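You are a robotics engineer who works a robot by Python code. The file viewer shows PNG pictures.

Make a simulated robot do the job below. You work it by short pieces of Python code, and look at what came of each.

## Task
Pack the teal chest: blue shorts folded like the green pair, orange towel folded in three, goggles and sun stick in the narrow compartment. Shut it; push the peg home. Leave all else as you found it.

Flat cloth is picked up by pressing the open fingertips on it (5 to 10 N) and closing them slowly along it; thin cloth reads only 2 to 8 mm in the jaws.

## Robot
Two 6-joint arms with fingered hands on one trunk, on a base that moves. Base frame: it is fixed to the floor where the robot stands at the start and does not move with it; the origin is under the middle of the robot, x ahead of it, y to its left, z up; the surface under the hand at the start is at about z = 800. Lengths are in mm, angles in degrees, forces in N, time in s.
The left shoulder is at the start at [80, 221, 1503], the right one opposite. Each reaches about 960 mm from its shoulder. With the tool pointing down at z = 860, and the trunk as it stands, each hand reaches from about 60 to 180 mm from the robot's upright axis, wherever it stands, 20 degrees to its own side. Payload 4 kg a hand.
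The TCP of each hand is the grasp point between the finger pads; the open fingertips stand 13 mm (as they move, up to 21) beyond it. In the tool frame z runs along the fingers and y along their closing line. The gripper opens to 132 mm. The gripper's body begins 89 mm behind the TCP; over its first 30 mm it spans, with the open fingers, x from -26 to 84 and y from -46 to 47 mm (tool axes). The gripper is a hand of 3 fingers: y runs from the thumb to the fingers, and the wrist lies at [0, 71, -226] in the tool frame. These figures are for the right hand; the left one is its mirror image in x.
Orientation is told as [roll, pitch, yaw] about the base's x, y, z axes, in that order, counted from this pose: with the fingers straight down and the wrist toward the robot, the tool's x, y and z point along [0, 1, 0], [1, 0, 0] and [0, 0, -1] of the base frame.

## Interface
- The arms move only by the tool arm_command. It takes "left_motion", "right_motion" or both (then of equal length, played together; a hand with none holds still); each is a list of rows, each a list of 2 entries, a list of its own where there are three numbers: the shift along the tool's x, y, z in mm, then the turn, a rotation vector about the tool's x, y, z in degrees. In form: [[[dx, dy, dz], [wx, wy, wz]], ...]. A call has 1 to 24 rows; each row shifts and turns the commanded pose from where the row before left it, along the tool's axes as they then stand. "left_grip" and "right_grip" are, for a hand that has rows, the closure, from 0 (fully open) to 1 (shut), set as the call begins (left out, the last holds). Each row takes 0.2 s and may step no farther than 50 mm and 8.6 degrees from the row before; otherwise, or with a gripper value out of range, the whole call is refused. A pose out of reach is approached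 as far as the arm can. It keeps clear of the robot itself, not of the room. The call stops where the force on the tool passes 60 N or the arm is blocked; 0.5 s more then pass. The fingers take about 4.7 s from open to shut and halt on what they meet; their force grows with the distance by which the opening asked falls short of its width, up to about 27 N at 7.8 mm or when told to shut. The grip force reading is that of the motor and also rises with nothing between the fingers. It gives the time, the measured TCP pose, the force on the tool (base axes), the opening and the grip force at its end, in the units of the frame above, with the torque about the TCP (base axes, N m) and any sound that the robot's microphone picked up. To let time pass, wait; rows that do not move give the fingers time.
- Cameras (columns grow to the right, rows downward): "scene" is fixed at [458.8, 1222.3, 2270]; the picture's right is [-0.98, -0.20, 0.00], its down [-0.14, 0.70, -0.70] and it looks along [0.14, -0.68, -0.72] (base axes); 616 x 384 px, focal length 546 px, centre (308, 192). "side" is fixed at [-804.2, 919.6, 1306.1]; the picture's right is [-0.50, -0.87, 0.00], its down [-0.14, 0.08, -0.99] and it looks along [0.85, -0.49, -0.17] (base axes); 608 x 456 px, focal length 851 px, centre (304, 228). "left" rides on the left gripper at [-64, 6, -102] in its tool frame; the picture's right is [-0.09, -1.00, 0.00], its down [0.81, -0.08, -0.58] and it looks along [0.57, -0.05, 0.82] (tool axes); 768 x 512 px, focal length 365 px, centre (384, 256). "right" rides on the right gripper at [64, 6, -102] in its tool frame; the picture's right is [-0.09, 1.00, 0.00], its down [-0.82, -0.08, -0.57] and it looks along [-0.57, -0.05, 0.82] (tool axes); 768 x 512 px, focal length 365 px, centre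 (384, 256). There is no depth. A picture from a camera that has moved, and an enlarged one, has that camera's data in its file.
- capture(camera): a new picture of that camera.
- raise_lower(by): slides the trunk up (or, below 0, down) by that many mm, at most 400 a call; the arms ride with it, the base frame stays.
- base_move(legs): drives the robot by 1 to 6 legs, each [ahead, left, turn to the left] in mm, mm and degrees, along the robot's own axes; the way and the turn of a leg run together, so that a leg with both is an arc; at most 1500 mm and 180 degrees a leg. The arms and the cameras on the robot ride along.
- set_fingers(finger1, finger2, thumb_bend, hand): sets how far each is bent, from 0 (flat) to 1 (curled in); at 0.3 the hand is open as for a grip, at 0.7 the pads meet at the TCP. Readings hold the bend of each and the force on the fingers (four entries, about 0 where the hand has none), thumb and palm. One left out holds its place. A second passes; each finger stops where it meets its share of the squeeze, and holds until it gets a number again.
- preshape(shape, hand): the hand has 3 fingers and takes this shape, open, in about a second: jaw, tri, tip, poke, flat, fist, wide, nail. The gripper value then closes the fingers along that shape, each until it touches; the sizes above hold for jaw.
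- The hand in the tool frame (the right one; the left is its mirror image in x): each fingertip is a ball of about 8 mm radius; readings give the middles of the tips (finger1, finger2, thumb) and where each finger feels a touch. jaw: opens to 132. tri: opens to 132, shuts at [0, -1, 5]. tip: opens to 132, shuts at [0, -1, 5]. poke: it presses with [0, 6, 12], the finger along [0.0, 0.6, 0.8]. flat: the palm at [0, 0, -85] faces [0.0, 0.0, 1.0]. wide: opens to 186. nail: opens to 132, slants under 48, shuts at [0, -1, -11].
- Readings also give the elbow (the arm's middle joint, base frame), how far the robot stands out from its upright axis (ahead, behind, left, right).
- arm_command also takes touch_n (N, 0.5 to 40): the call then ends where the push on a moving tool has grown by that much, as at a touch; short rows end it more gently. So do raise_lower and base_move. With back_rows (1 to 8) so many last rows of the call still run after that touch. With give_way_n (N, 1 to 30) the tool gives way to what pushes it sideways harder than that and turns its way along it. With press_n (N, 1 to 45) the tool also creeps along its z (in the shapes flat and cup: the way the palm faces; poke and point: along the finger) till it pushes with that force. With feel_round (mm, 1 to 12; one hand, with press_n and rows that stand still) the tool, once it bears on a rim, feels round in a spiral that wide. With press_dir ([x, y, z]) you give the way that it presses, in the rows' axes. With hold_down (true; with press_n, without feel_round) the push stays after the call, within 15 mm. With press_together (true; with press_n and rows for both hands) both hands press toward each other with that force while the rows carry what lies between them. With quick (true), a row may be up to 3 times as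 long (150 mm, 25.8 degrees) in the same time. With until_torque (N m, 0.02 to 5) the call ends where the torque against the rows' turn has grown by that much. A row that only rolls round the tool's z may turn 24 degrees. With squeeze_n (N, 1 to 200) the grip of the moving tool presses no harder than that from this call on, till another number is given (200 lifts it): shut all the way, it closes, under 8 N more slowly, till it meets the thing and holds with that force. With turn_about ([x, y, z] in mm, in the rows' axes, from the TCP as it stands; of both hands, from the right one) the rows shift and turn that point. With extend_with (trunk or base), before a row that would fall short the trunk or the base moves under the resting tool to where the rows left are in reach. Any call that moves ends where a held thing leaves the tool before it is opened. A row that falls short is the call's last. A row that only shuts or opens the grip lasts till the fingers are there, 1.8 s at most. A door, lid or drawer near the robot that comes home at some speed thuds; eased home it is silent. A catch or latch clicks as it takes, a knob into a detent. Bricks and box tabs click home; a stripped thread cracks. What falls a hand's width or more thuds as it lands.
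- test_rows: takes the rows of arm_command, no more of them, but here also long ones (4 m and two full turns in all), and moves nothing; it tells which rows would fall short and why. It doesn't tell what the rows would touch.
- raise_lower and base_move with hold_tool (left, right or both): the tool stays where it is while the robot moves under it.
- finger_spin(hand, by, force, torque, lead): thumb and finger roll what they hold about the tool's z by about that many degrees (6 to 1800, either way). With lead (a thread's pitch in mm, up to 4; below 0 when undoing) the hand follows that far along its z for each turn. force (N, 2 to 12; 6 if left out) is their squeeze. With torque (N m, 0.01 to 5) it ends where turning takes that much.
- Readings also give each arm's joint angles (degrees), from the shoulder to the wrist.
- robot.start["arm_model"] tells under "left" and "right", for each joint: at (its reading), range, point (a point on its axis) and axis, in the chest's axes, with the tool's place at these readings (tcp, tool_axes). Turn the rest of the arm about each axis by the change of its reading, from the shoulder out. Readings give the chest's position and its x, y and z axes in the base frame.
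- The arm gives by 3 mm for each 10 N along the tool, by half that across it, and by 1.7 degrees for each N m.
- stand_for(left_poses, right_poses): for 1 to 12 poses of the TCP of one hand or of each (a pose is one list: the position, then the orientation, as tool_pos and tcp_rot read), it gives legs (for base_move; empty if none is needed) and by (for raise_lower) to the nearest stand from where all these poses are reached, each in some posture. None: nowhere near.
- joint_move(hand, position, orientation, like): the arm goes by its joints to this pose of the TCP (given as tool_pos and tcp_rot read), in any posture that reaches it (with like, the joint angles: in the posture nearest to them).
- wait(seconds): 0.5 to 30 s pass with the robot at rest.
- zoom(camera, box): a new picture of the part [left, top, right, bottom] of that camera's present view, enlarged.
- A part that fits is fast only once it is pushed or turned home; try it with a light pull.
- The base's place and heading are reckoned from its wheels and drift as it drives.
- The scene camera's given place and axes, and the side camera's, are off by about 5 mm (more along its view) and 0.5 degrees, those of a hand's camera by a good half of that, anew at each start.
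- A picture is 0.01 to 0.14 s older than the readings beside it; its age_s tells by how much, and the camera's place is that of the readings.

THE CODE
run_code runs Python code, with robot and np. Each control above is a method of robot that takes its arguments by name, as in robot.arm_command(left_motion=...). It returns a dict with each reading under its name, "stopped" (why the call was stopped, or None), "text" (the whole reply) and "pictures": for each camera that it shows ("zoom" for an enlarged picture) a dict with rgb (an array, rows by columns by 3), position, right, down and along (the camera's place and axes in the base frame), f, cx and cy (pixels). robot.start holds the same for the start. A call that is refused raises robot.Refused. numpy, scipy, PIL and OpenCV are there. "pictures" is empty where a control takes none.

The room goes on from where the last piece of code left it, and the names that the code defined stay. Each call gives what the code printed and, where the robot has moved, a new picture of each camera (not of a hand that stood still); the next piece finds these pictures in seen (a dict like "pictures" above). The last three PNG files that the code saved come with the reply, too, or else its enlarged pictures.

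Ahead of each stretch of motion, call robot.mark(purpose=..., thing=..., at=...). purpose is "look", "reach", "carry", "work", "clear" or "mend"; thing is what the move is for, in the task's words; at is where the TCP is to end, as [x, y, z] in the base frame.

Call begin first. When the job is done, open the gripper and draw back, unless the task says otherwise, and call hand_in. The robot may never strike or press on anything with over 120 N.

Request:
begin()

```text
The code runs in /workdir/runs/start0.
time: 0.0
left_tool_pos: [728.0, 221.5, 971.3]
left_tcp_rot: [-0.1, -28.5, 0.1]
left_ft_force: [0.0, 0.0, 0.0]
left_wrist_torque: [0.0, 0.0, 0.0]
left_gripper_width: 132.0
left_finger_force: 0.0
left_shape: jaw
left_bend: [0.3, 0.3, 0.3]
left_finger forces: [0.0, 0.1, 0.1, 0.0, 0.1, 0.1]
left_fingertips: [[-12.6, 74.8, 5.7], [11.9, 74.5, 5.2], [0.1, -74.8, 4.3]]
left_joint angles: [0.0, 36.7, 0.0, 56.6, 0.0, -104.5, 0.0]
left_elbow: [334.0, 221.0, 1224.0]
right_tool_pos: [564.5, 55.9, 933.8]
right_tcp_rot: [-0.1, 0.1, 0.0]
right_ft_force: [0.0, 0.0, 0.0]
right_wrist_torque: [0.0, 0.0, 0.0]
right_gripper_width: 132.0
right_finger_force: 0.1
right_shape: jaw
right_bend: [0.3, 0.3, 0.3]
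right_finger forces: [0.0, 0.0, 0.0, 0.1, 0.0, 0.1]
right_fingertips: [[12.3, 74.1, 5.5], [-11.8, 73.1, 4.9], [0.6, -74.6, 4.1]]
right_joint angles: [-26.6, 43.6, 0.0, 36.7, 18.6, -115.8, 29.3]
right_elbow: [336.0, -93.0, 1257.0]
trunk travel left (down, up): [-755.0, 85.0]
robot x, y, heading: [-0.8, 0.1, 0.2]
stands out: [810.0, 290.0, 290.0, 320.0]
chest position: [5.3, 1.2, 1502.4]
chest axes: [[1.0, 0.0, -0.0035], [0.0, 1.0, -0.0008], [0.0035, 0.0008, 1.0]]
at 0 s; pictures: scene, right, left, side
```

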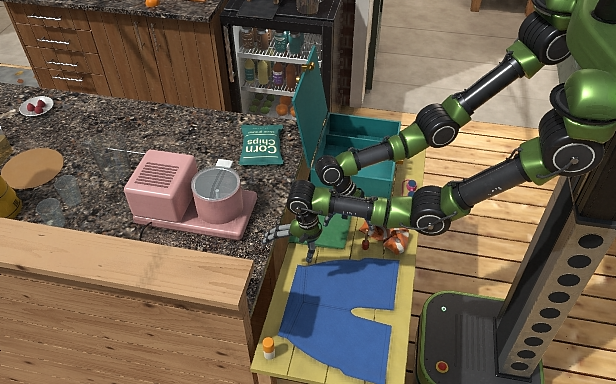

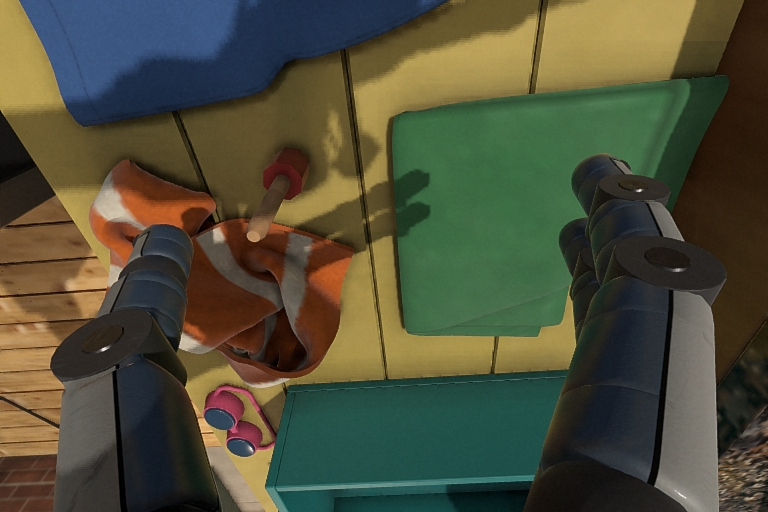

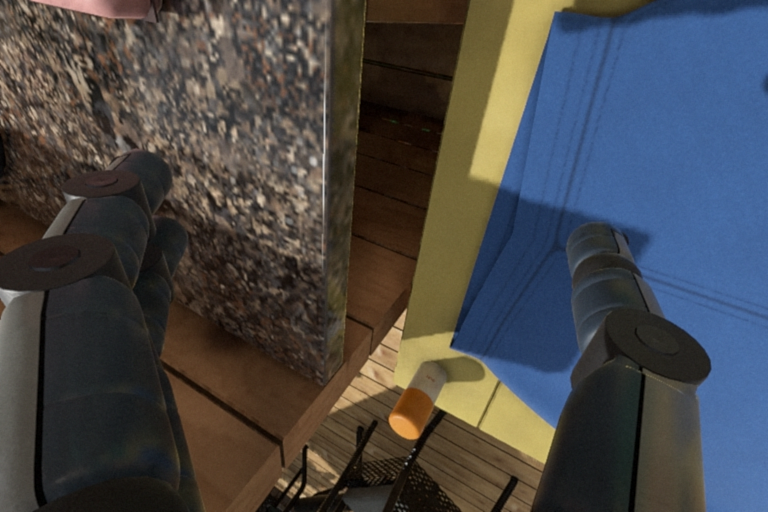

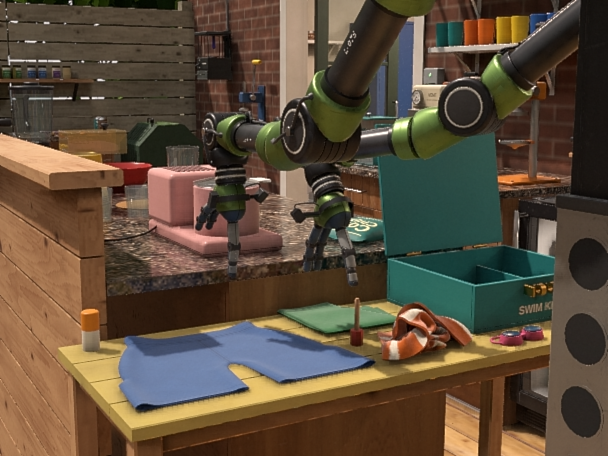

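```python
import json
s=robot.start
print(s.keys())
print(json.dumps(s['arm_model'],default=lambda o:o.tolist())[:4000])
for k,v in s['pictures'].items():
    print(k,{a:(b if a!='rgb' else b.shape) for a,b in v.items()})
from PIL import Image
def zz(cam,box,name):
    r=robot.zoom(camera=cam,box=box)
    p=r['pictures']['zoom']
    Image.fromarray(p['rgb']).save(name+'.png')
    print(name,p['rgb'].shape,{a:b for a,b in p.items() if a!='rgb'})
    return p
z1=zz('scene',[240,220,440,384],'z1')
z2=zz('scene',[270,40,450,260],'z2')
z3=zz('side',[360,220,608,380],'z3')
```

```text
dict_keys(['stopped', 'text', 'time', 'left_tool_pos', 'left_tcp_rot', 'left_ft_force', 'left_wrist_torque', 'left_gripper_width', 'left_finger_force', 'left_shape', 'left_bend', 'left_finger forces', 'left_fingertips', 'left_joint angles', 'left_elbow', 'right_tool_pos', 'right_tcp_rot', 'right_ft_force', 'right_wrist_torque', 'right_gripper_width', 'right_finger_force', 'right_shape', 'right_bend', 'right_finger forces', 'right_fingertips', 'right_joint angles', 'right_elbow', 'trunk travel left (down, up)', 'robot x, y, heading', 'stands out', 'chest position', 'chest axes', 'pictures', 'arm_model'])
{"left": {"at": [-0.01, 36.68, 0.0, 56.57, 0.01, -104.51, 0.04], "range": [[-107.0, 107.0], [-66.0, 124.0], [0.0, 0.0], [2.0, 147.0], [-164.0, 164.0], [-115.0, 115.0], [-172.0, 172.0]], "point": [[74.3, 219.5, 104.2], [74.7, 219.6, 0.6], [142.2, 219.7, -89.4], [330.1, 219.8, -276.6], [441.6, 219.8, -307.9], [673.8, 219.8, -293.9], [660.3, 219.8, -362.6]], "axis": [[-0.0035, -0.0008, 1.0], [-0.0001, -1.0, -0.0008], [0.0, 0.0, 0.0], [-0.0001, -1.0, -0.0008], [-0.9982, 0.0002, -0.0603], [-0.0002, -1.0, -0.0006], [0.1918, -0.0006, 0.9814]], "slides": [false, false, false, false, false, false, false],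 "tcp": [721.1, 220.0, -525.5], "tool_axes": [[-0.0005, 1.0, 0.0007], [0.8751, 0.0001, 0.484], [0.484, 0.0009, -0.8751]]}, "right": {"at": [-26.59, 43.57, 0.0, 36.69, 18.57, -115.8, 29.33], "range": [[-107.0, 107.0], [-66.0, 124.0], [0.0, 0.0], [2.0, 147.0], [-164.0, 164.0], [-115.0, 115.0], [-172.0, 172.0]], "point": [[74.3, -222.1, 103.8], [74.7, -222.0, 0.2], [144.3, -187.3, -81.0], [331.3, -93.9, -244.3], [422.2, -48.4, -299.9], [627.3, 54.2, -338.4], [582.6, 54.3, -392.3]], "axis": [[0.0035, 0.0008, -1.0], [0.4476, -0.8942, 0.0009], [0.0, 0.0, 0.0], [0.4476, -0.8942, 0.0009], [0.8819, 0.4413, -0.1657], [0.3773, -0.8715, -0.3132], [-0.6383, 0.0003, -0.7698]], "slides": [false, false, false, false, false, false, false], "tcp": [557.9, 54.3, -564.4], "tool_axes": [[-0.0002, 1.0, 0.0006], [1.0, 0.0002, 0.0058], [0.0058, 0.0006, -1.0]]}}
scene {'position': array([ 458.8, 1222.3, 2270. ]), 'right': array([-0.98  , -0.1991,  0.    ]), 'down': array([-0.1425,  0.7016, -0.6982]), 'along': array([ 0.139 , -0.6842, -0.7159]), 'f': 545.5, 'cx': 308.0, 'cy': 192.0, 'age_s': 0.043, 'rgb': (384, 616, 3)}
right {'position': array([ 570.7,  119.4, 1034.8]), 'right': array([ 0.9959, -0.0905, -0.001 ]), 'down': array([-0.0733, -0.8137,  0.5767]), 'along': array([-0.0529, -0.5742, -0.817 ]), 'f': 364.7, 'cx': 384.0, 'cy': 256.0, 'age_s': 0.042, 'rgb': (512, 768, 3)}
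left {'position': array([ 685.1,  157.8, 1062.9]), 'right': array([-0.8745, -0.0955, -0.4755]), 'down': array([-0.3435,  0.8143,  0.468 ]), 'along': array([ 0.3425,  0.5726, -0.7449]), 'f': 364.7, 'cx': 384.0, 'cy': 256.0, 'age_s': 0.037, 'rgb': (512, 768, 3)}
side {'position': array([-804.2,  919.6, 1306.1]), 'right': array([-0.4995, -0.8663,  0.    ]), 'down': array([-0.143 ,  0.0825, -0.9863]), 'along': array([ 0.8544, -0.4927, -0.1651]), 'f': 850.9, 'cx': 304.0, 'cy': 228.0, 'age_s': 0.047, 'rgb': (456, 608, 3)}
z1 (384, 616, 3) {'position': array([ 458.8, 1222.3, 2270. ]), 'right': array([-0.98  , -0.1991,  0.    ]), 'down': array([-0.1425,  0.7016, -0.6982]), 'along': array([ 0.139 , -0.6842, -0.7159]), 'f': 1277.4, 'cx': 233.1, 'cy': -65.6, 'age_s': 0.043}
z2 (384, 616, 3) {'position': array([ 458.8, 1222.3, 2270. ]), 'right': array([-0.98  , -0.1991,  0.    ]), 'down': array([-0.1425,  0.7016, -0.6982]), 'along': array([ 0.139 , -0.6842, -0.7159]), 'f': 952.2, 'cx': 217.2, 'cy': 265.3, 'age_s': 0.043}
z3 (456, 608, 3) {'position': array([-804.2,  919.6, 1306.1]), 'right': array([-0.4995, -0.8663,  0.    ]), 'down': array([-0.143 ,  0.0825, -0.9863]), 'along': array([ 0.8544, -0.4927, -0.1651]), 'f': 2086.1, 'cx': -137.3, 'cy': 51.5, 'age_s': 0.047}
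at 0 s; pictures: z1.png, z2.png, z3.png
```

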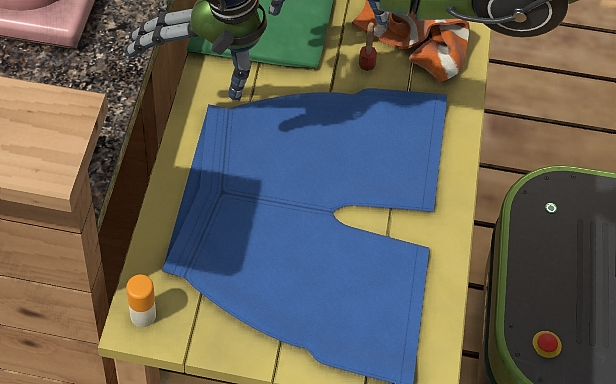

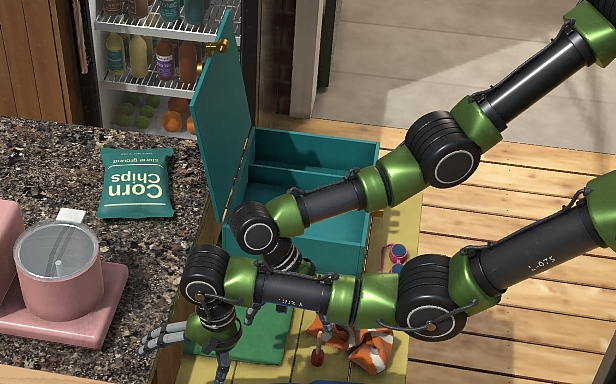

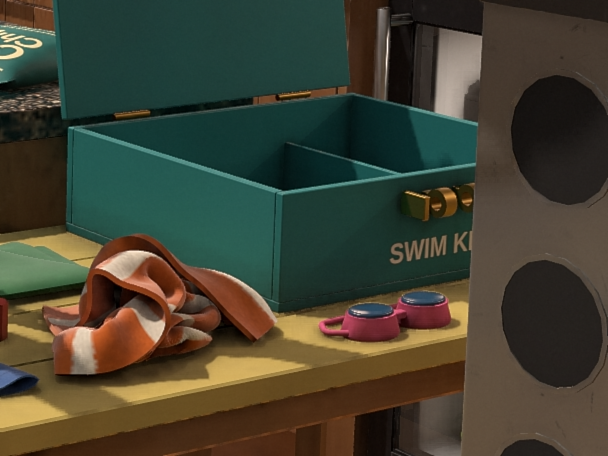

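```python
z4=zz('side',[260,280,460,380],'z4')
z5=zz('side',[490,260,580,330],'z5')
z6=zz('scene',[280,40,350,110],'z6')
```

```text
z4 (456, 608, 3) {'position': array([-804.2,  919.6, 1306.1]), 'right': array([-0.4995, -0.8663,  0.    ]), 'down': array([-0.143 ,  0.0825, -0.9863]), 'along': array([ 0.8544, -0.4927, -0.1651]), 'f': 2586.8, 'cx': 133.8, 'cy': -82.1, 'age_s': 0.047}
z5 (456, 608, 3) {'position': array([-804.2,  919.6, 1306.1]), 'right': array([-0.4995, -0.8663,  0.    ]), 'down': array([-0.143 ,  0.0825, -0.9863]), 'along': array([ 0.8544, -0.4927, -0.1651]), 'f': 5543.1, 'cx': -1200.8, 'cy': -208.5, 'age_s': 0.047}
z6 (384, 616, 3) {'position': array([ 458.8, 1222.3, 2270. ]), 'right': array([-0.98  , -0.1991,  0.    ]), 'down': array([-0.1425,  0.7016, -0.6982]), 'along': array([ 0.139 , -0.6842, -0.7159]), 'f': 2992.7, 'cx': 269.6, 'cy': 833.8, 'age_s': 0.043}
at 0 s; pictures: z4.png, z5.png, z6.png
```

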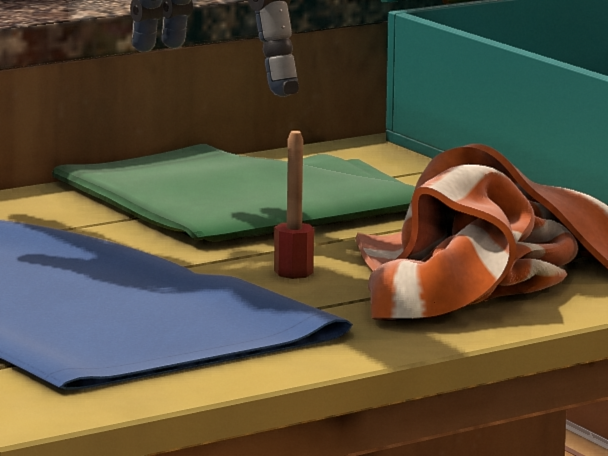

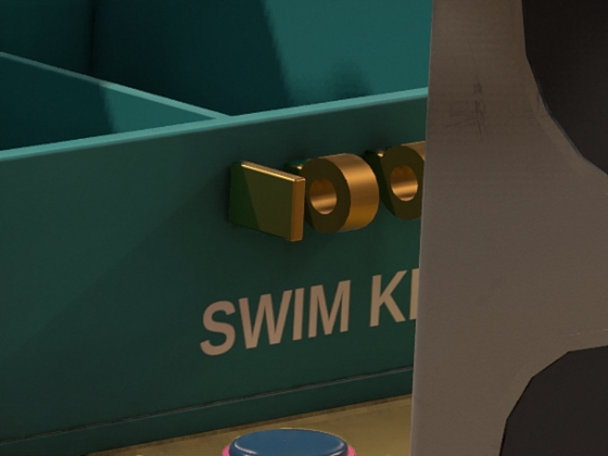

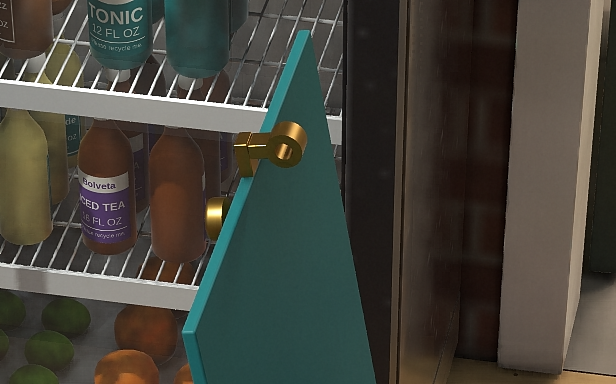

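```python
z7=zz('right',[360,50,760,360],'z7')
z8=zz('right',[70,130,400,480],'z8')
z9=zz('side',[40,280,400,456],'z9')
```

```text
z7 (512, 768, 3) {'position': array([ 570.7,  119.4, 1034.8]), 'right': array([ 0.9959, -0.0905, -0.001 ]), 'down': array([-0.0733, -0.8137,  0.5767]), 'along': array([-0.0529, -0.5742, -0.817 ]), 'f': 602.3, 'cx': 133.8, 'cy': 340.2, 'age_s': 0.042}
z8 (512, 768, 3) {'position': array([ 570.7,  119.4, 1034.8]), 'right': array([ 0.9959, -0.0905, -0.001 ]), 'down': array([-0.0733, -0.8137,  0.5767]), 'along': array([-0.0529, -0.5742, -0.817 ]), 'f': 533.5, 'cx': 561.7, 'cy': 184.3, 'age_s': 0.042}
z9 (456, 608, 3) {'position': array([-804.2,  919.6, 1306.1]), 'right': array([-0.4995, -0.8663,  0.    ]), 'down': array([-0.143 ,  0.0825, -0.9863]), 'along': array([ 0.8544, -0.4927, -0.1651]), 'f': 1437.1, 'cx': 445.9, 'cy': 70.9, 'age_s': 0.047}
at 0 s; pictures: z7.png, z8.png, z9.png
```

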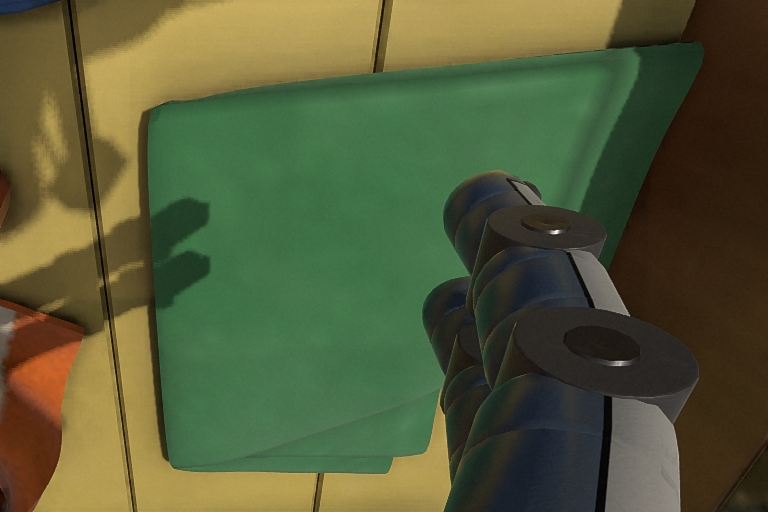

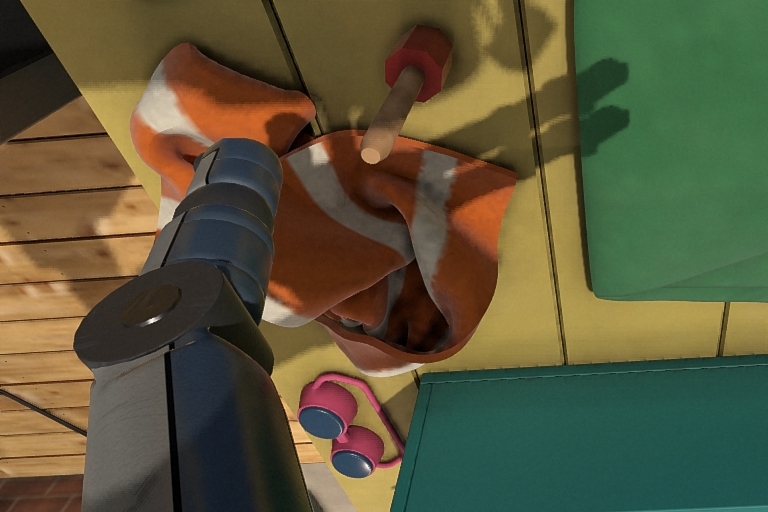

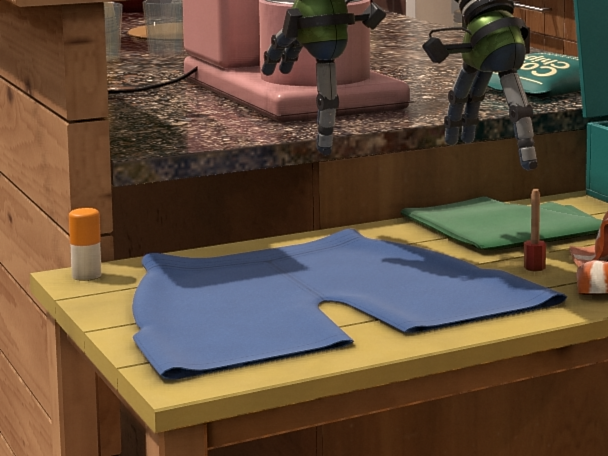

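```python
P0=dict(robot.start['pictures'])
def ray(p,u,v):
    d=np.array(p['along'])+np.array(p['right'])*(u-p['cx'])/p['f']+np.array(p['down'])*(v-p['cy'])/p['f']
    return np.array(p['position'],float),d/np.linalg.norm(d)
def onz(p,u,v,z):
    o,d=ray(p,u,v); return o+d*(z-o[2])/d[2]
def onplane(p,u,v,pt,n):
    o,d=ray(p,u,v); n=np.array(n,float); return o+d*((np.array(pt)-o)@n)/(d@n)
def proj(p,X):
    X=np.array(X,float)-np.array(p['position']); z=X@np.array(p['along'])
    return np.stack([p['cx']+p['f']*(X@np.array(p['right']))/z,p['cy']+p['f']*(X@np.array(p['down']))/z],-1)
def tri(*obs):
    A=np.zeros((3,3));b=np.zeros(3);R=[]
    for p,u,v in obs:
        o,d=ray(p,u,v);M=np.eye(3)-np.outer(d,d);A+=M;b+=M@o;R.append((o,M))
    X=np.linalg.solve(A,b)
    return X.round(1),[round(float(np.linalg.norm(M@(X-o))),1) for o,M in R]
np.set_printoptions(suppress=True,precision=1,linewidth=150)
print('table far-left corner',tri((z1,99,347),(z9,30,273),(P0['left'],394,380)))
print('peg tip',tri((z4,295,131),(z8,372,156),(z1,370,24)))
print('shorts leg R outer',tri((z1,447,95),(z9,566,296),(P0['right'],82,125)))
print('shorts crotch',tri((z1,333,213),(z9,319,303)))
print('shorts waist L',tri((z1,163,269),(z9,143,257),(P0['left'],451,347)))
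print('shorts waist R',tri((z1,208,105),(z9,352,230),(P0['left'],555,12)))
print('sun top',tri((z1,140,283),(z9,84,211),(P0['left'],406,424)))
print('chest front-left top',tri((z3,279,191),(P0['right'],267,486),(z2,366,246)))
print('chest front-left bottom',tri((z3,277,312),(P0['right'],288,386)))
print('chest back-left top',tri((z3,69,127),(z2,222,226)))
print('chest back-right top',tri((z3,351,94),(z2,253,127)))
print('green corner',tri((z4,55,168),(z7,700,44)),tri((z4,197,236),(z7,152,108)))
import cv2
def ortho(p,z,x0,x1,y0,y1,s=1.5,grid=50):
    # top view: up = +x, left = +y
    H=int((x1-x0)*s);W=int((y1-y0)*s)
    xs=x1-(np.arange(H)+.5)/s; ys=y1-(np.arange(W)+.5)/s
    X=np.stack([np.repeat(xs[:,None],W,1),np.repeat(ys[None],H,0),np.full((H,W),z)],-1)
    uv=proj(p,X).astype(np.float32)
    im=cv2.remap(p['rgb'],uv[...,0]-.5,uv[...,1]-.5,cv2.INTER_CUBIC)
    im[((X-np.array(p['position']))@np.array(p['along']))<0]=0
    im=np.ascontiguousarray(im)
    if grid:
        ov=im.copy()
        for x in range(int(np.ceil(x0/grid)*grid),int(x1)+1,grid):
            r=int((x1-x)*s);cv2.line(ov,(0,r),(W,r),(255,255,255),1);cv2.putText(im,str(x),(2,r-2),0,.4,(255,255,255),1);cv2.putText(ov,str(x),(2,r-2),0,.4,(255,255,255),1)
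        for y in range(int(np.ceil(y0/grid)*grid),int(y1)+1,grid):
            c=int((y1-y)*s);cv2.line(ov,(c,0),(c,H),(255,255,255),1);cv2.putText(im,str(y),(c+2,12),0,.4,(255,255,255),1);cv2.putText(ov,str(y),(c+2,12),0,.4,(255,255,255),1)
        im=cv2.addWeighted(im,.7,ov,.3,0)
    return im
def sv(im,n): Image.fromarray(im).save(n+'.png')
zs=zz('scene',[200,80,500,384],'zs')
sv(ortho(zs,800,250,850,-600,750,s=1.0),'o1')
sv(ortho(P0['right'],800,250,850,-300,300,s=1.5),'o2')
sv(ortho(z1,800,250,850,0,750,s=1.5),'o3')
```

```text
table far-left corner (array([771.8, 541.3, 805.1]), [8.0, 13.0, 11.4])
peg tip (array([506. ,  46.8, 905.8]), [2.5, 4.7, 5.8])
shorts leg R outer (array([387.5,  81.6, 819.4]), [7.4, 5.6, 6.9])
shorts crotch (array([511.5, 311.8, 819.7]), [2.5, 2.5])
shorts waist L (array([716.6, 429.4, 821.3]), [7.7, 12.2, 10.9])
shorts waist R (array([714.3, 166. , 822.8]), [8.3, 9.3, 11.4])
sun top (array([728.6, 489. , 879.9]), [6.7, 13.3, 11.5])
chest front-left top (array([ 444.3, -187.7,  911.7]), [7.0, 9.6, 7.4])
chest front-left bottom (array([ 446.1, -188. ,  815. ]), [3.1, 3.1])
chest back-left top (array([ 733.6, -184.8,  918.9]), [2.0, 2.0])
chest back-right top (array([ 728.5, -526.1,  918.5]), [2.0, 2.0])
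green corner (array([748. ,  78.3, 830.1]), [9.1, 9.1]) (array([574.1,  71.7, 827.7]), [5.2, 5.2])
zs (384, 616, 3) {'position': array([ 458.8, 1222.3, 2270. ]), 'right': array([-1. , -0.2,  0. ]), 'down': array([-0.1,  0.7, -0.7]), 'along': array([ 0.1, -0.7, -0.7]), 'f': 689.1, 'cx': 254.9, 'cy': 141.5, 'age_s': 0.043}
at 0 s; pictures: o1.png, o2.png, o3.png
```

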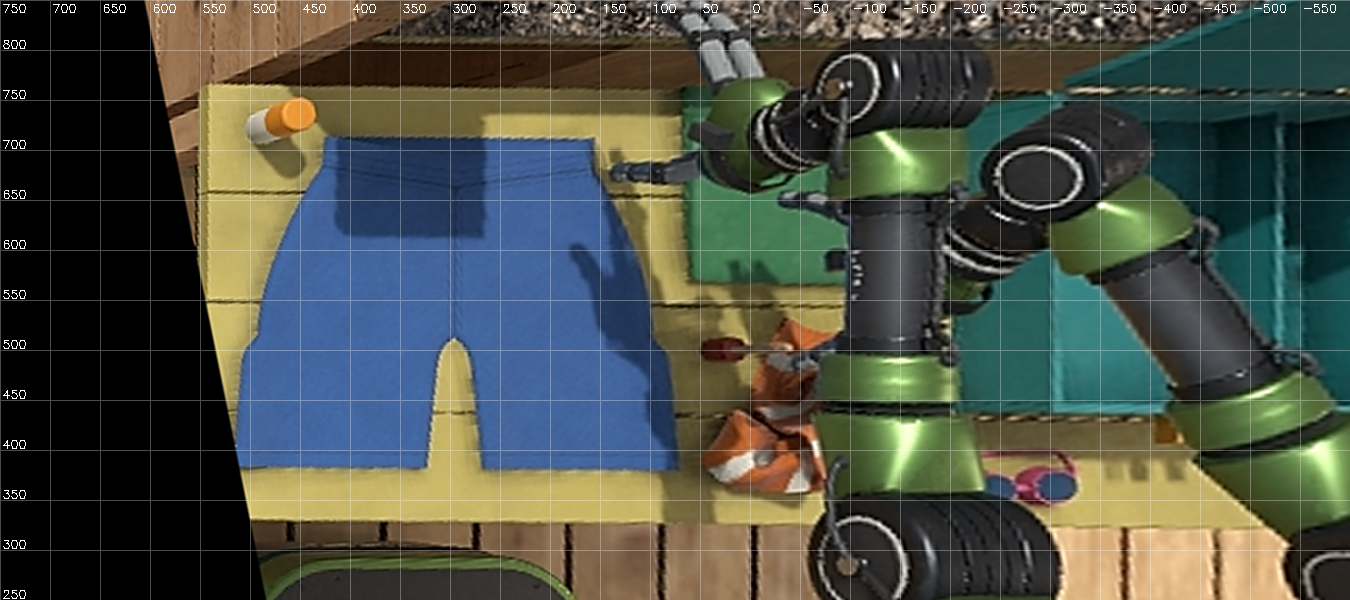

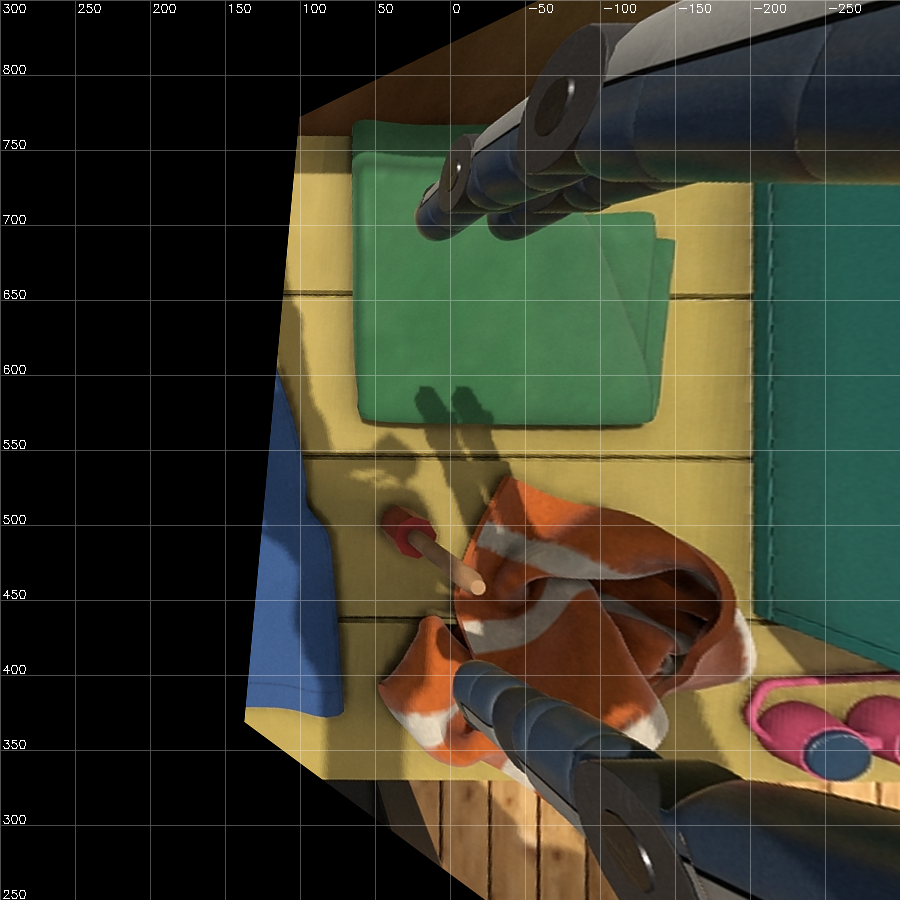

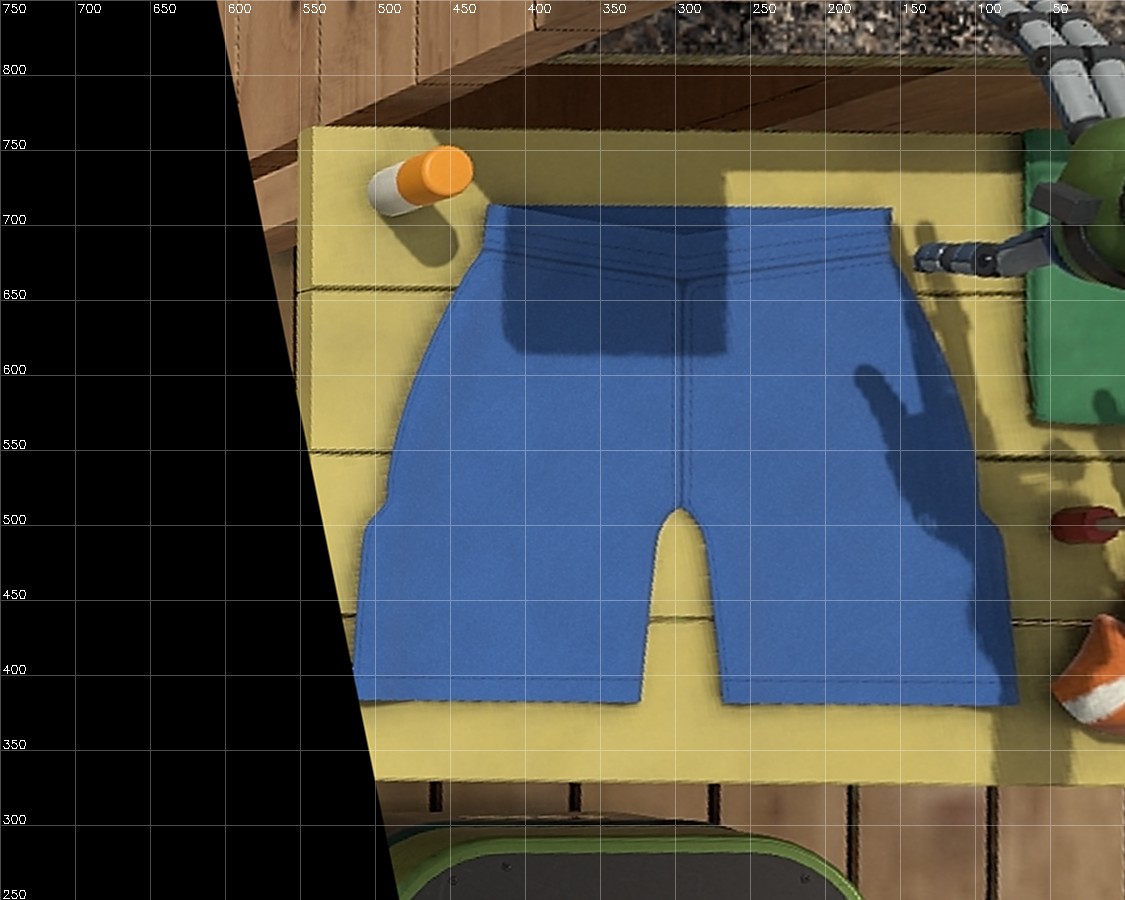

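```python
import time
from scipy.spatial.transform import Rotation as Rot
from scipy.optimize import least_squares
np.set_printoptions(suppress=True,precision=2,linewidth=150)
R0=np.array([[0,1,0],[1,0,0],[0,0,-1]],float).T
def RR(rpy): return Rot.from_euler('xyz',rpy,degrees=True).as_matrix()@R0
def rpy(R): return Rot.from_matrix(R@R0.T).as_euler('xyz',degrees=True)
AM=robot.start['arm_model']
def rotm(a,th):
    K=np.array([[0,-a[2],a[1]],[a[2],0,-a[0]],[-a[1],a[0],0]]);return np.eye(3)+np.sin(th)*K+(1-np.cos(th))*K@K
MD={}
for h in ('left','right'):
    m=AM[h];ax=np.array(m['axis'],float);n=np.linalg.norm(ax,axis=1);n[n==0]=1
    U,_,Vt=np.linalg.svd(np.array(m['tool_axes'],float).T)
    MD[h]=dict(at=np.array(m['at']),rng=np.array(m['range']),pt=np.array(m['point'],float),ax=ax/n[:,None],tcp=np.array(m['tcp'],float),R=U@Vt)
JI=[0,1,3,4,5,6]
def fk(h,q):
    m=MD[h];R=np.eye(3);t=np.zeros(3);pts=[];axs=[]
    for j in range(7):
        pts.append(R@m['pt'][j]+t);axs.append(R@m['ax'][j])
        if j==2: continue
        Rj=rotm(m['ax'][j],np.radians(q[j]-m['at'][j]))
        t=R@(m['pt'][j]-Rj@m['pt'][j])+t;R=R@Rj
    return R@m['tcp']+t,R@m['R'],np.array(pts),np.array(axs)
def chest_of(base=(0,0,0),dz=0):
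    Rz=rotm([0,0,1],np.radians(base[2]))
    return np.array([base[0],base[1],0])+Rz@np.array([6,1.1,1502.4+dz]),Rz@np.array(robot.start['chest axes']).T
def ik(h,p,R,ch,q0,it=40):
    c,Rc=ch;p=Rc.T@(np.array(p,float)-c);R=Rc.T@R;q=np.array(q0,float);m=MD[h]
    for _ in range(it):
        t,Rt,pts,axs=fk(h,q)
        e=np.r_[p-t,200*Rot.from_matrix(R@Rt.T).as_rotvec()]
        if np.linalg.norm(e)<.2:break
        J=np.array([np.r_[np.cross(axs[j],t-pts[j]),200*axs[j]] for j in JI]).T
        dq=np.linalg.solve(J.T@J+25*np.eye(6),J.T@e);s=np.abs(dq).max()
        if s>.4:dq*=.4/s
        q[JI]+=np.degrees(dq);q=np.clip(q,m['rng'][:,0],m['rng'][:,1])
    t,Rt,pts,axs=fk(h,q)
    err=np.linalg.norm(np.r_[p-t,200*Rot.from_matrix(R@Rt.T).as_rotvec()])
    return q,err,pts@Rc.T+c
def margin(h,q):
    r=MD[h]['rng'][JI];return float(np.minimum(q[JI]-r[:,0],r[:,1]-q[JI]).min())
def ikall(h,p,R,ch):
    out=[]
    for q0 in ([0,30,0,60,0,-90,0],[0,30,0,60,60,-70,90],[0,30,0,60,-60,-70,-90],[0,30,0,60,60,-70,-90],[0,30,0,60,-60,-70,90],[0,30,0,60,120,70,90],[0,30,0,60,-120,70,-90],[0,30,0,60,120,70,-90],[0,30,0,60,-120,70,90],[0,30,0,60,0,60,0],[0,30,0,60,0,-30,160],[0,30,0,60,0,-30,-160]):
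        q,e,pts=ik(h,p,R,ch,q0)
        if e<1 and not any(np.abs(q-o[0]).max()<3 for o in out): out.append((q,pts))
    return out
S=robot.start
ch0=(np.array(S['chest position']),np.array(S['chest axes']).T)
for h in ('left','right'):
    print(ik(h,S[h+'_tool_pos'],RR(S[h+'_tcp_rot']),ch0,S[h+'_joint angles'])[:2])
for yaw in (0,45,90,135,180,-135,-90,-45):
    for x in (400,550,690):
        print(yaw,x,[q.round(0) for q,_ in ikall('right',[x,-100,815],RR([0,0,yaw]),chest_of())])
g1=zz('side',[272,295,372,345],'g1')
g2=zz('right',[380,240,600,360],'g2')
g3=zz('right',[580,50,750,200],'g3')
```

```text
(array([   0.09,   37.67,    0.  ,   54.4 ,    0.08, -103.57,   -0.03]), np.float64(0.1370419440581694))
(array([ -26.51,   45.48,    0.  ,   32.66,   18.28, -114.05,   28.61]), np.float64(0.008304291727884576))
0 400 []
0 550 [array([-13.,  43.,   0.,  15.,   8., -97.,  11.]), array([-13.,  46.,   0.,   9.,   8., -94.,  10.])]
0 690 []
45 400 []
45 550 [array([ -18.,   37.,    0.,   26.,  -17., -100.,  -24.]), array([-18.,  37.,   0.,  26., 163., 100., 156.])]
45 690 []
90 400 [array([ -31.,    0.,    0.,   81.,  -34., -102.,  -60.]), array([-31.,   0.,   0.,  81., 146., 103., 120.])]
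90 550 [array([-22.,  25.,   0.,  48., -37., -90., -62.]), array([-22.,  25.,   0.,  48., 143.,  90., 118.])]
90 690 []
135 400 [array([-32.,  -8.,   0.,  90., -40., -76., -94.]), array([-32.,  -8.,   0.,  90., 140.,  76.,  86.])]
135 550 [array([ -22.,   14.,    0.,   65.,  -40.,  -66., -100.]), array([-22.,  14.,   0.,  65., 140.,  66.,  80.])]
135 690 []
180 400 [array([ -26.,  -14.,    0.,   96.,  -23.,  -47., -144.]), array([-26., -14.,   0.,  96., 157.,  47.,  37.])]
180 550 [array([ -17.,    7.,    0.,   73.,  -16.,  -43., -155.]), array([-17.,   7.,   0.,  73., 164.,  43.,  25.])]
180 690 [array([ -13.,   41.,    0.,   19.,  -22.,  -22., -150.]), array([-13.,  41.,   0.,  19., 158.,  22.,  30.])]
-135 400 [array([-15., -14.,   0.,  95.,  26., -48., 138.]), array([ -15.,  -14.,    0.,   95., -154.,   48.,  -42.])]
-135 550 [array([-10.,   9.,   0.,  71.,  29., -49., 131.]), array([ -10.,    9.,    0.,   71., -151.,   49.,  -49.])]
-135 690 []
-90 400 [array([ -9.,  -7.,   0.,  89.,  40., -78.,  92.]), array([  -9.,   -7.,    0.,   89., -140.,   78.,  -88.])]
-90 550 [array([ -6.,  17.,   0.,  59.,  41., -76.,  86.]), array([  -6.,   17.,    0.,   59., -139.,   76.,  -94.])]
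-90 690 []
-45 400 [array([ -11.,    1.,    0.,   81.,   33., -104.,   58.]), array([ -11.,    1.,    0.,   81., -147.,  104., -122.])]
-45 550 [array([ -8.,  29.,   0.,  41.,  31., -96.,  49.]), array([  -8.,   29.,    0.,   41., -149.,   96., -131.])]
-45 690 []
g1 (456, 608, 3) {'position': array([-804.2,  919.6, 1306.1]), 'right': array([-0.5 , -0.87,  0.  ]), 'down': array([-0.14,  0.08, -0.99]), 'along': array([ 0.85, -0.49, -0.17]), 'f': 5173.5, 'cx': 194.6, 'cy': -331.4, 'age_s': 0.047}
g2 (512, 768, 3) {'position': array([ 570.7,  119.4, 1034.8]), 'right': array([ 1.  , -0.09, -0.  ]), 'down': array([-0.07, -0.81,  0.58]), 'along': array([-0.05, -0.57, -0.82]), 'f': 1273.1, 'cx': 14.0, 'cy': 102.4, 'age_s': 0.042}
g3 (512, 768, 3) {'position': array([ 570.7,  119.4, 1034.8]), 'right': array([ 1.  , -0.09, -0.  ]), 'down': array([-0.07, -0.81,  0.58]), 'along': array([-0.05, -0.57, -0.82]), 'f': 1244.8, 'cx': -542.7, 'cy': 703.1, 'age_s': 0.042}
at 0 s; pictures: g1.png, g2.png, g3.png
```

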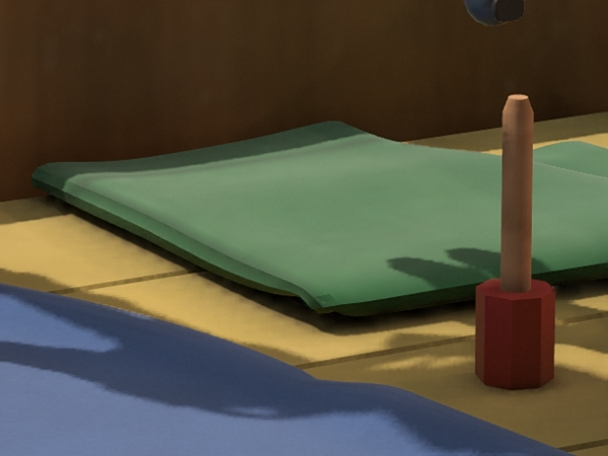

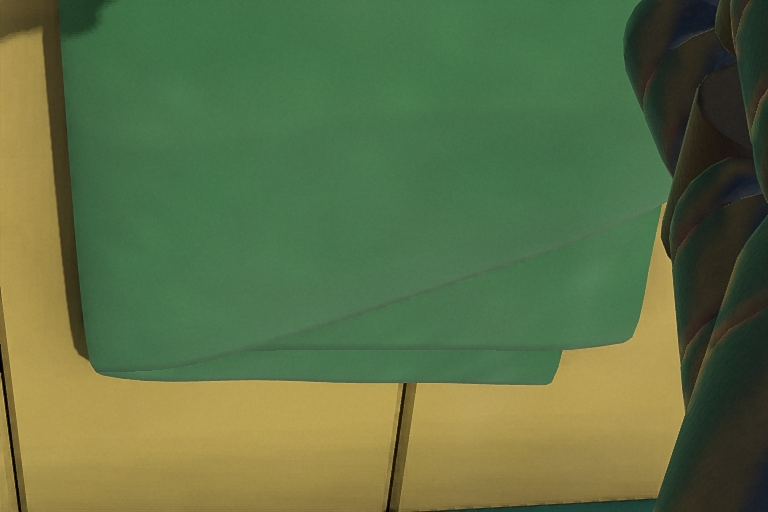

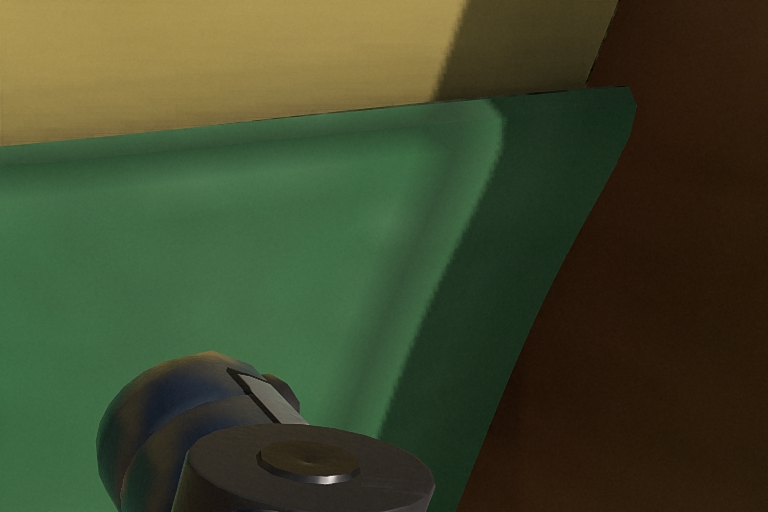

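```python
def zq(cam,box,name=None):
    p=robot.zoom(camera=cam,box=[int(b) for b in box])['pictures']['zoom']
    if name: sv(p['rgb'],name)
    return p
def zat(cam,X,half=30,P=None,name=None):
    p=(P or P0)[cam];u,v=proj(p,X);H,W=p['rgb'].shape[:2];hw=half*W/H
    u=min(max(u,hw),W-hw);v=min(max(v,half),H-half)
    return zq(cam,[u-hw,v-half,u+hw,v+half],name)
a1=zq('scene',[240,320,342,384],'a1')
a2=zq('side',[50,300,151,376],'a2')
a3=zq('left',[360,320,520,450],'a3')
```

```text
at 0 s; pictures: a1.png, a2.png, a3.png
```

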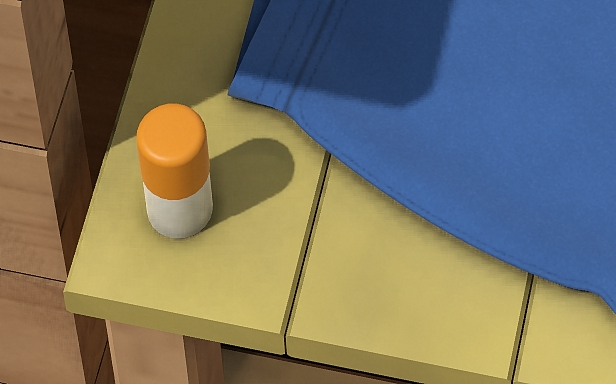

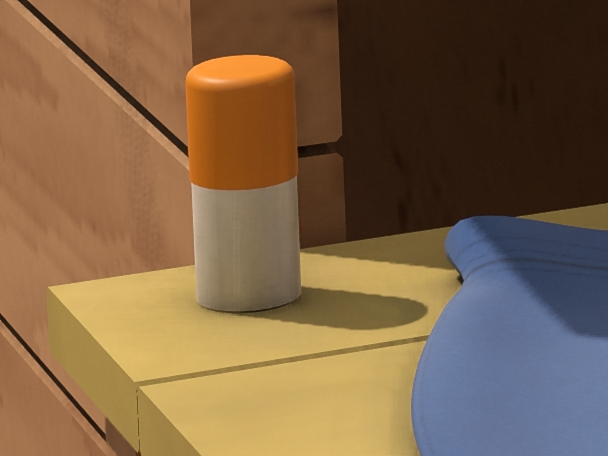

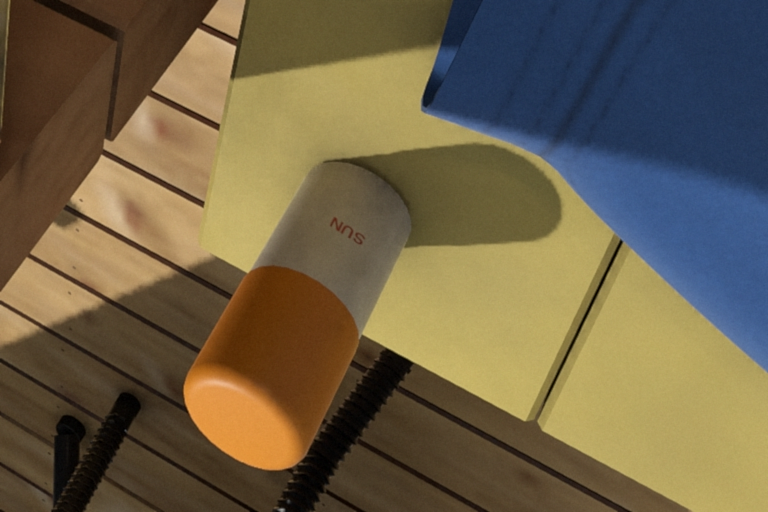

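```python
a4=zq('scene',[305,105,430,183],'a4')
a5=zq('scene',[335,170,445,239],'a5')
a6=zq('side',[370,120,560,270],'a6')
```

```text
at 0 s; pictures: a4.png, a5.png, a6.png
```

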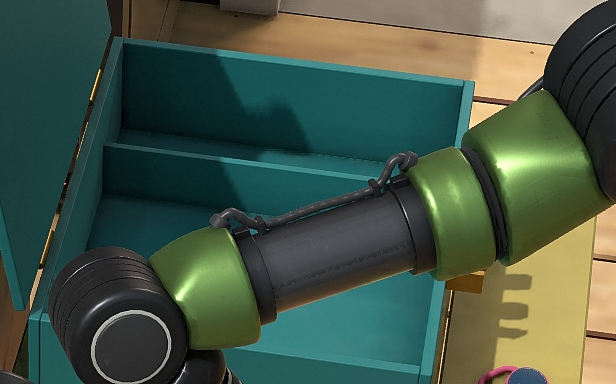

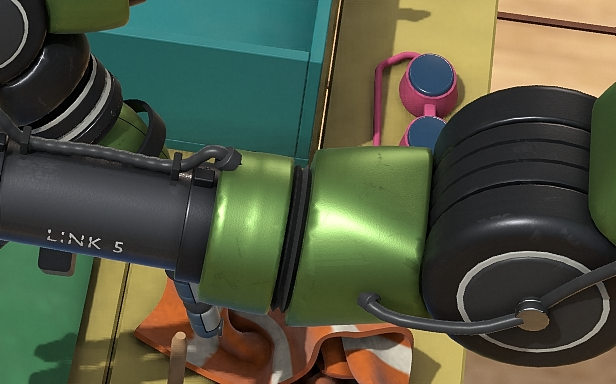

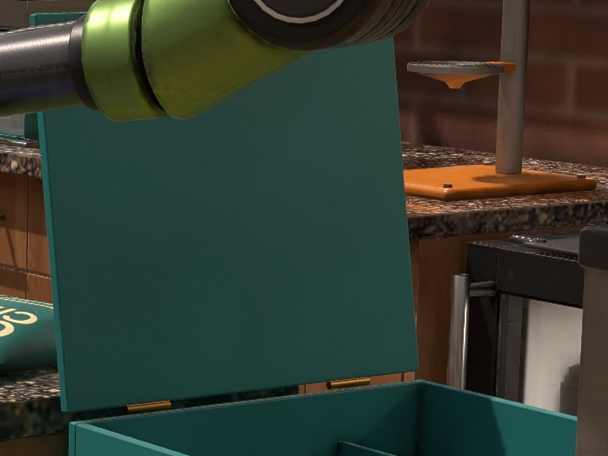

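```python
def tipw(S,h,i): return np.array(S[h+'_tool_pos'])+RR(S[h+'_tcp_rot'])@np.array(S[h+'_fingertips'][i])
T={'tc':[('scene',a1,64,292),('side',a2,48,287),('left',a3,202,247)],
'gap':[('scene',a1,284,335),('side',a2,138,385),('left',a3,533,421)],
'sun':[('scene',a1,171,131),('side',a2,240,68),('left',a3,248,422)],
'peg':[('scene',a5,179,336),('side',g1,517,97),('right',z8,372,156)],
'cfl':[('side',z3,279,191),('right',P0['right'],267,486),('scene',a5,320,62)],
'cbr':[('scene',a4,114,37),('side',a6,420,381)],
'cbl':[('scene',a4,28,318),('side',a6,70,423)],
'gog':[('scene',a5,431,75),('side',z3,422,297),('right',z8,353,463)],
'lth':[('scene',z1,236,93),('side',z9,326,152)],
'rth':[('side',z4,286,86),('scene',a5,210,326)]}
cams=['scene','side','left','right'];keys=list(T)
def corr(p,c):
    R=Rot.from_rotvec(np.radians(c[3:])).as_matrix();q=dict(p)
    q['position']=np.array(p['position'])+c[:3]
    for k in('right','down','along'):q[k]=R@np.array(p[k])
    return q
def res(x):
    C=dict(zip(cams,x[:24].reshape(4,6)));X=dict(zip(keys,x[24:].reshape(-1,3)));r=[]
    for k in keys:
        for c,p,u,v in T[k]:
            o,d=ray(corr(p,C[c]),u,v);w=X[k]-o;r+=list((w-d*(w@d))/0.8)
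    for c in cams:
        s=(5,.5) if c in('scene','side') else (2.5,.3)
        r+=list(C[c][:3]/s[0])+list(C[c][3:]/s[1])
    r+=list((X['lth']-tipw(S,'left',2))/1.5)+list((X['rth']-tipw(S,'right',2))/1.5)
    r+=[(X['tc'][2]-X['gap'][2])/.3,(X['cfl'][2]-X['cbr'][2])/.5,(X['cfl'][2]-X['cbl'][2])/.5]
    return np.array(r)
x0=np.r_[np.zeros(24),np.concatenate([tri(*[(p,u,v) for c,p,u,v in T[k]])[0] for k in keys])]
so=least_squares(res,x0);CC=dict(zip(cams,so.x[:24].reshape(4,6)));print(so.cost,CC)
for k,X in zip(keys,so.x[24:].reshape(-1,3)):print(k,X,tri(*[(corr(p,CC[c]),u,v) for c,p,u,v in T[k]])[1])
print(tipw(S,'left',2),tipw(S,'right',2))
sc=lambda p:corr(p,CC['scene']); sd=lambda p:corr(p,CC['side'])
L0=corr(P0['left'],CC['left']);Rr0=corr(P0['right'],CC['right'])
print('counter corner',tri((L0,322,384),(sd(z9),113,166)))
print('divider back top',tri((sc(a4),104,144),(sd(a6),339,442)))
print('lid corners',tri((sc(a4),28,308),(sd(a6),62,412)),tri((sc(z6),186,332),(sd(a6),38,112)))
```

```text
16.89612476090799 {'scene': array([ 1.4 ,  0.25, -0.46, -0.12, -0.32, -0.15]), 'side': array([-0.41, -1.99, -7.66,  0.15,  0.06, -0.29]), 'left': array([-0.37,  1.11,  4.03,  0.34,  0.06,  0.09]), 'right': array([ 3.17,  2.03,  2.69, -0.4 ,  0.03, -0.  ])}
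tc [772.64 539.18 804.84] [0.2, 0.2, 0.1]
gap [665.56 539.87 804.78] [0.4, 0.2, 0.6]
sun [729.03 486.72 879.14] [0.2, 0.6, 0.7]
peg [506.26  36.8  894.77] [0.8, 0.1, 0.8]
cfl [ 446.41 -201.55  902.97] [1.0, 1.3, 0.6]
cbr [ 739.23 -554.4   902.7 ] [0.3, 0.3]
cbl [ 743.54 -206.38  902.91] [0.4, 0.4]
gog [ 370.2  -288.06  822.21] [0.1, 0.2, 0.1]
lth [664.23 220.9  930.15] [1.2, 1.2]
rth [488.89  56.1  929.82] [0.7, 0.7]
[664.32 221.48 931.83] [489.89  56.49 929.83]
counter corner (array([799.1, 431.9, 911.6]), [1.4, 1.4])
divider back top (array([ 731.2, -462.9,  862.9]), [0.5, 0.5])
lid corners (array([ 744.1, -202. ,  913.5]), [2.5, 2.5]) (array([ 824.6, -250. , 1144.3]), [21.9, 21.9])
at 0 s; pictures: none, as the robot has not moved
```

```python
sv(ortho(sc(z1),810,300,820,0,600,s=1.7),'o3')
sv(ortho(Rr0,815,300,820,-300,200,s=1.7),'o2')
for nm,uv in dict(wL=(163,269),wR=(208,105),hR=(447,95),hRi=(435,211),hLi=(429,248),cr=(333,213)).items(): print(nm,onz(sc(z1),*uv,810))
for nm,uv in dict(hL=(166,376),hLi=(353,343),hRi=(405,330),hR=(566,296),tnl=(156,412)).items(): print(nm,onz(sd(z9),*uv,808))
print(onz(Rr0,82,125,810),onz(L0,451,347,812),onz(L0,555,12,812))
def segd(a,b,c,d):
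    t=np.linspace(0,1,12)[:,None];A=a+(b-a)*t;B=c+(d-c)*t
    return np.linalg.norm(A[:,None]-B[None],axis=2).min()
def caps(h,pts,p,R):
    sx=1 if h=='right' else -1
    return [(pts[1],pts[3],60),(pts[3],pts[5],55),(pts[5],pts[6],50),(pts[6],p+R@[0,0,-110],48),(p+R@[0,0,-110],p,35),(p+R@[0,0,-105],p+R@[sx*66,0,-105],22)]
def clear(cl,cr): return min(segd(a,b,c,d)-r1-r2 for a,b,r1 in cl for c,d,r2 in cr)
def evalpair(PL,RL,PR,RRt,ch,ql=(0,30,0,60,-40,-76,-90),qr=(0,30,0,60,40,-76,90)):
    out=[]
    for pl,rl,pr,rr in zip(PL,RL,PR,RRt):
        ql,el,tl=ik('left',pl,rl,ch,ql);qr,er,tr=ik('right',pr,rr,ch,qr)
        out.append((round(el,1),round(er,1),round(margin('left',ql)),round(margin('right',qr)),round(clear(caps('left',tl,np.array(pl,float),rl),caps('right',tr,np.array(pr,float),rr)))))
    return np.array(out)
for by in (150,220,300,380):
  for dz in (-100,-180):
    for far in ('left','right'):
        W=[[675,400,820],[675,298,930],[675,195,830]];H=[[420,485,820],[420,298,1000],[420,110,830]]
        A,B=(W,H) if far=='left' else (H,W)
        o=evalpair(A,[RR([0,0,90])]*3,B,[RR([0,0,-90])]*3,chest_of((0,by,0),dz),ql=(0,30,0,60,-40,-76,-90))
        print(by,dz,far,o[:,:2].max(0),o[:,2:].min(0),o[:,4])
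```

```text
wL [719.23 422.13 810.  ]
wR [717.31 157.98 810.  ]
hR [387.08  75.15 810.  ]
hRi [387.05 269.65 810.  ]
hLi [389.79 326.37 810.  ]
cr [518.58 298.67 810.  ]
hL [393.89 513.37 808.  ]
hLi [383.5  329.23 808.  ]
hRi [389.93 268.59 808.  ]
hR [394.94  71.38 808.  ]
tnl [319.98 548.24 808.  ]
[384.17  73.75 810.  ] [718.51 432.37 812.  ] [716.76 157.12 812.  ]
150 -100 left [453.7   0.2] [ 0. 19. 14.] [104.  14. 137.]
150 -100 right [405.3  89.9] [ 0. 24. -8.] [55. 51. -8.]
150 -180 left [427.5   0.1] [  0.   9. -42.] [ 41. -42. 137.]
150 -180 right [368.9 706.8] [ 0.  0. 52.] [ 72. 119.  52.]
220 -100 left [396.6   0. ] [ 0. 14. 33.] [ 45.  33. 137.]
220 -100 right [373.7  55.6] [  0.  27. -30.] [ 64.  45. -30.]
220 -180 left [438.2   0. ] [  0.   3. -11.] [104. -11. 137.]
220 -180 right [335.9 626.8] [0. 0. 6.] [89. 90.  6.]
300 -100 left [409.6   0. ] [ 0.  8. 91.] [ 91.  95. 137.]
300 -100 right [340.2  21.9] [  0.  24. -54.] [ 85.  26. -54.]
300 -180 left [421.9  15.2] [ 0.  0. 31.] [111.  31. 137.]
300 -180 right [304.6   0.2] [  0.  18. -78.] [105.  29. -78.]
380 -100 left [381.4   0.1] [ 0.  1. 90.] [ 90.  93. 137.]
380 -100 right [308.2   0. ] [  0.  20. -72.] [ 97.  -2. -72.]
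380 -180 left [378.6  49.8] [ 0.  0. 68.] [ 74.  68. 137.]
380 -180 right [275.3   0.1] [  0.  12. -94.] [ 95.   0. -94.]
at 0 s; pictures: o3.png, o2.png
```

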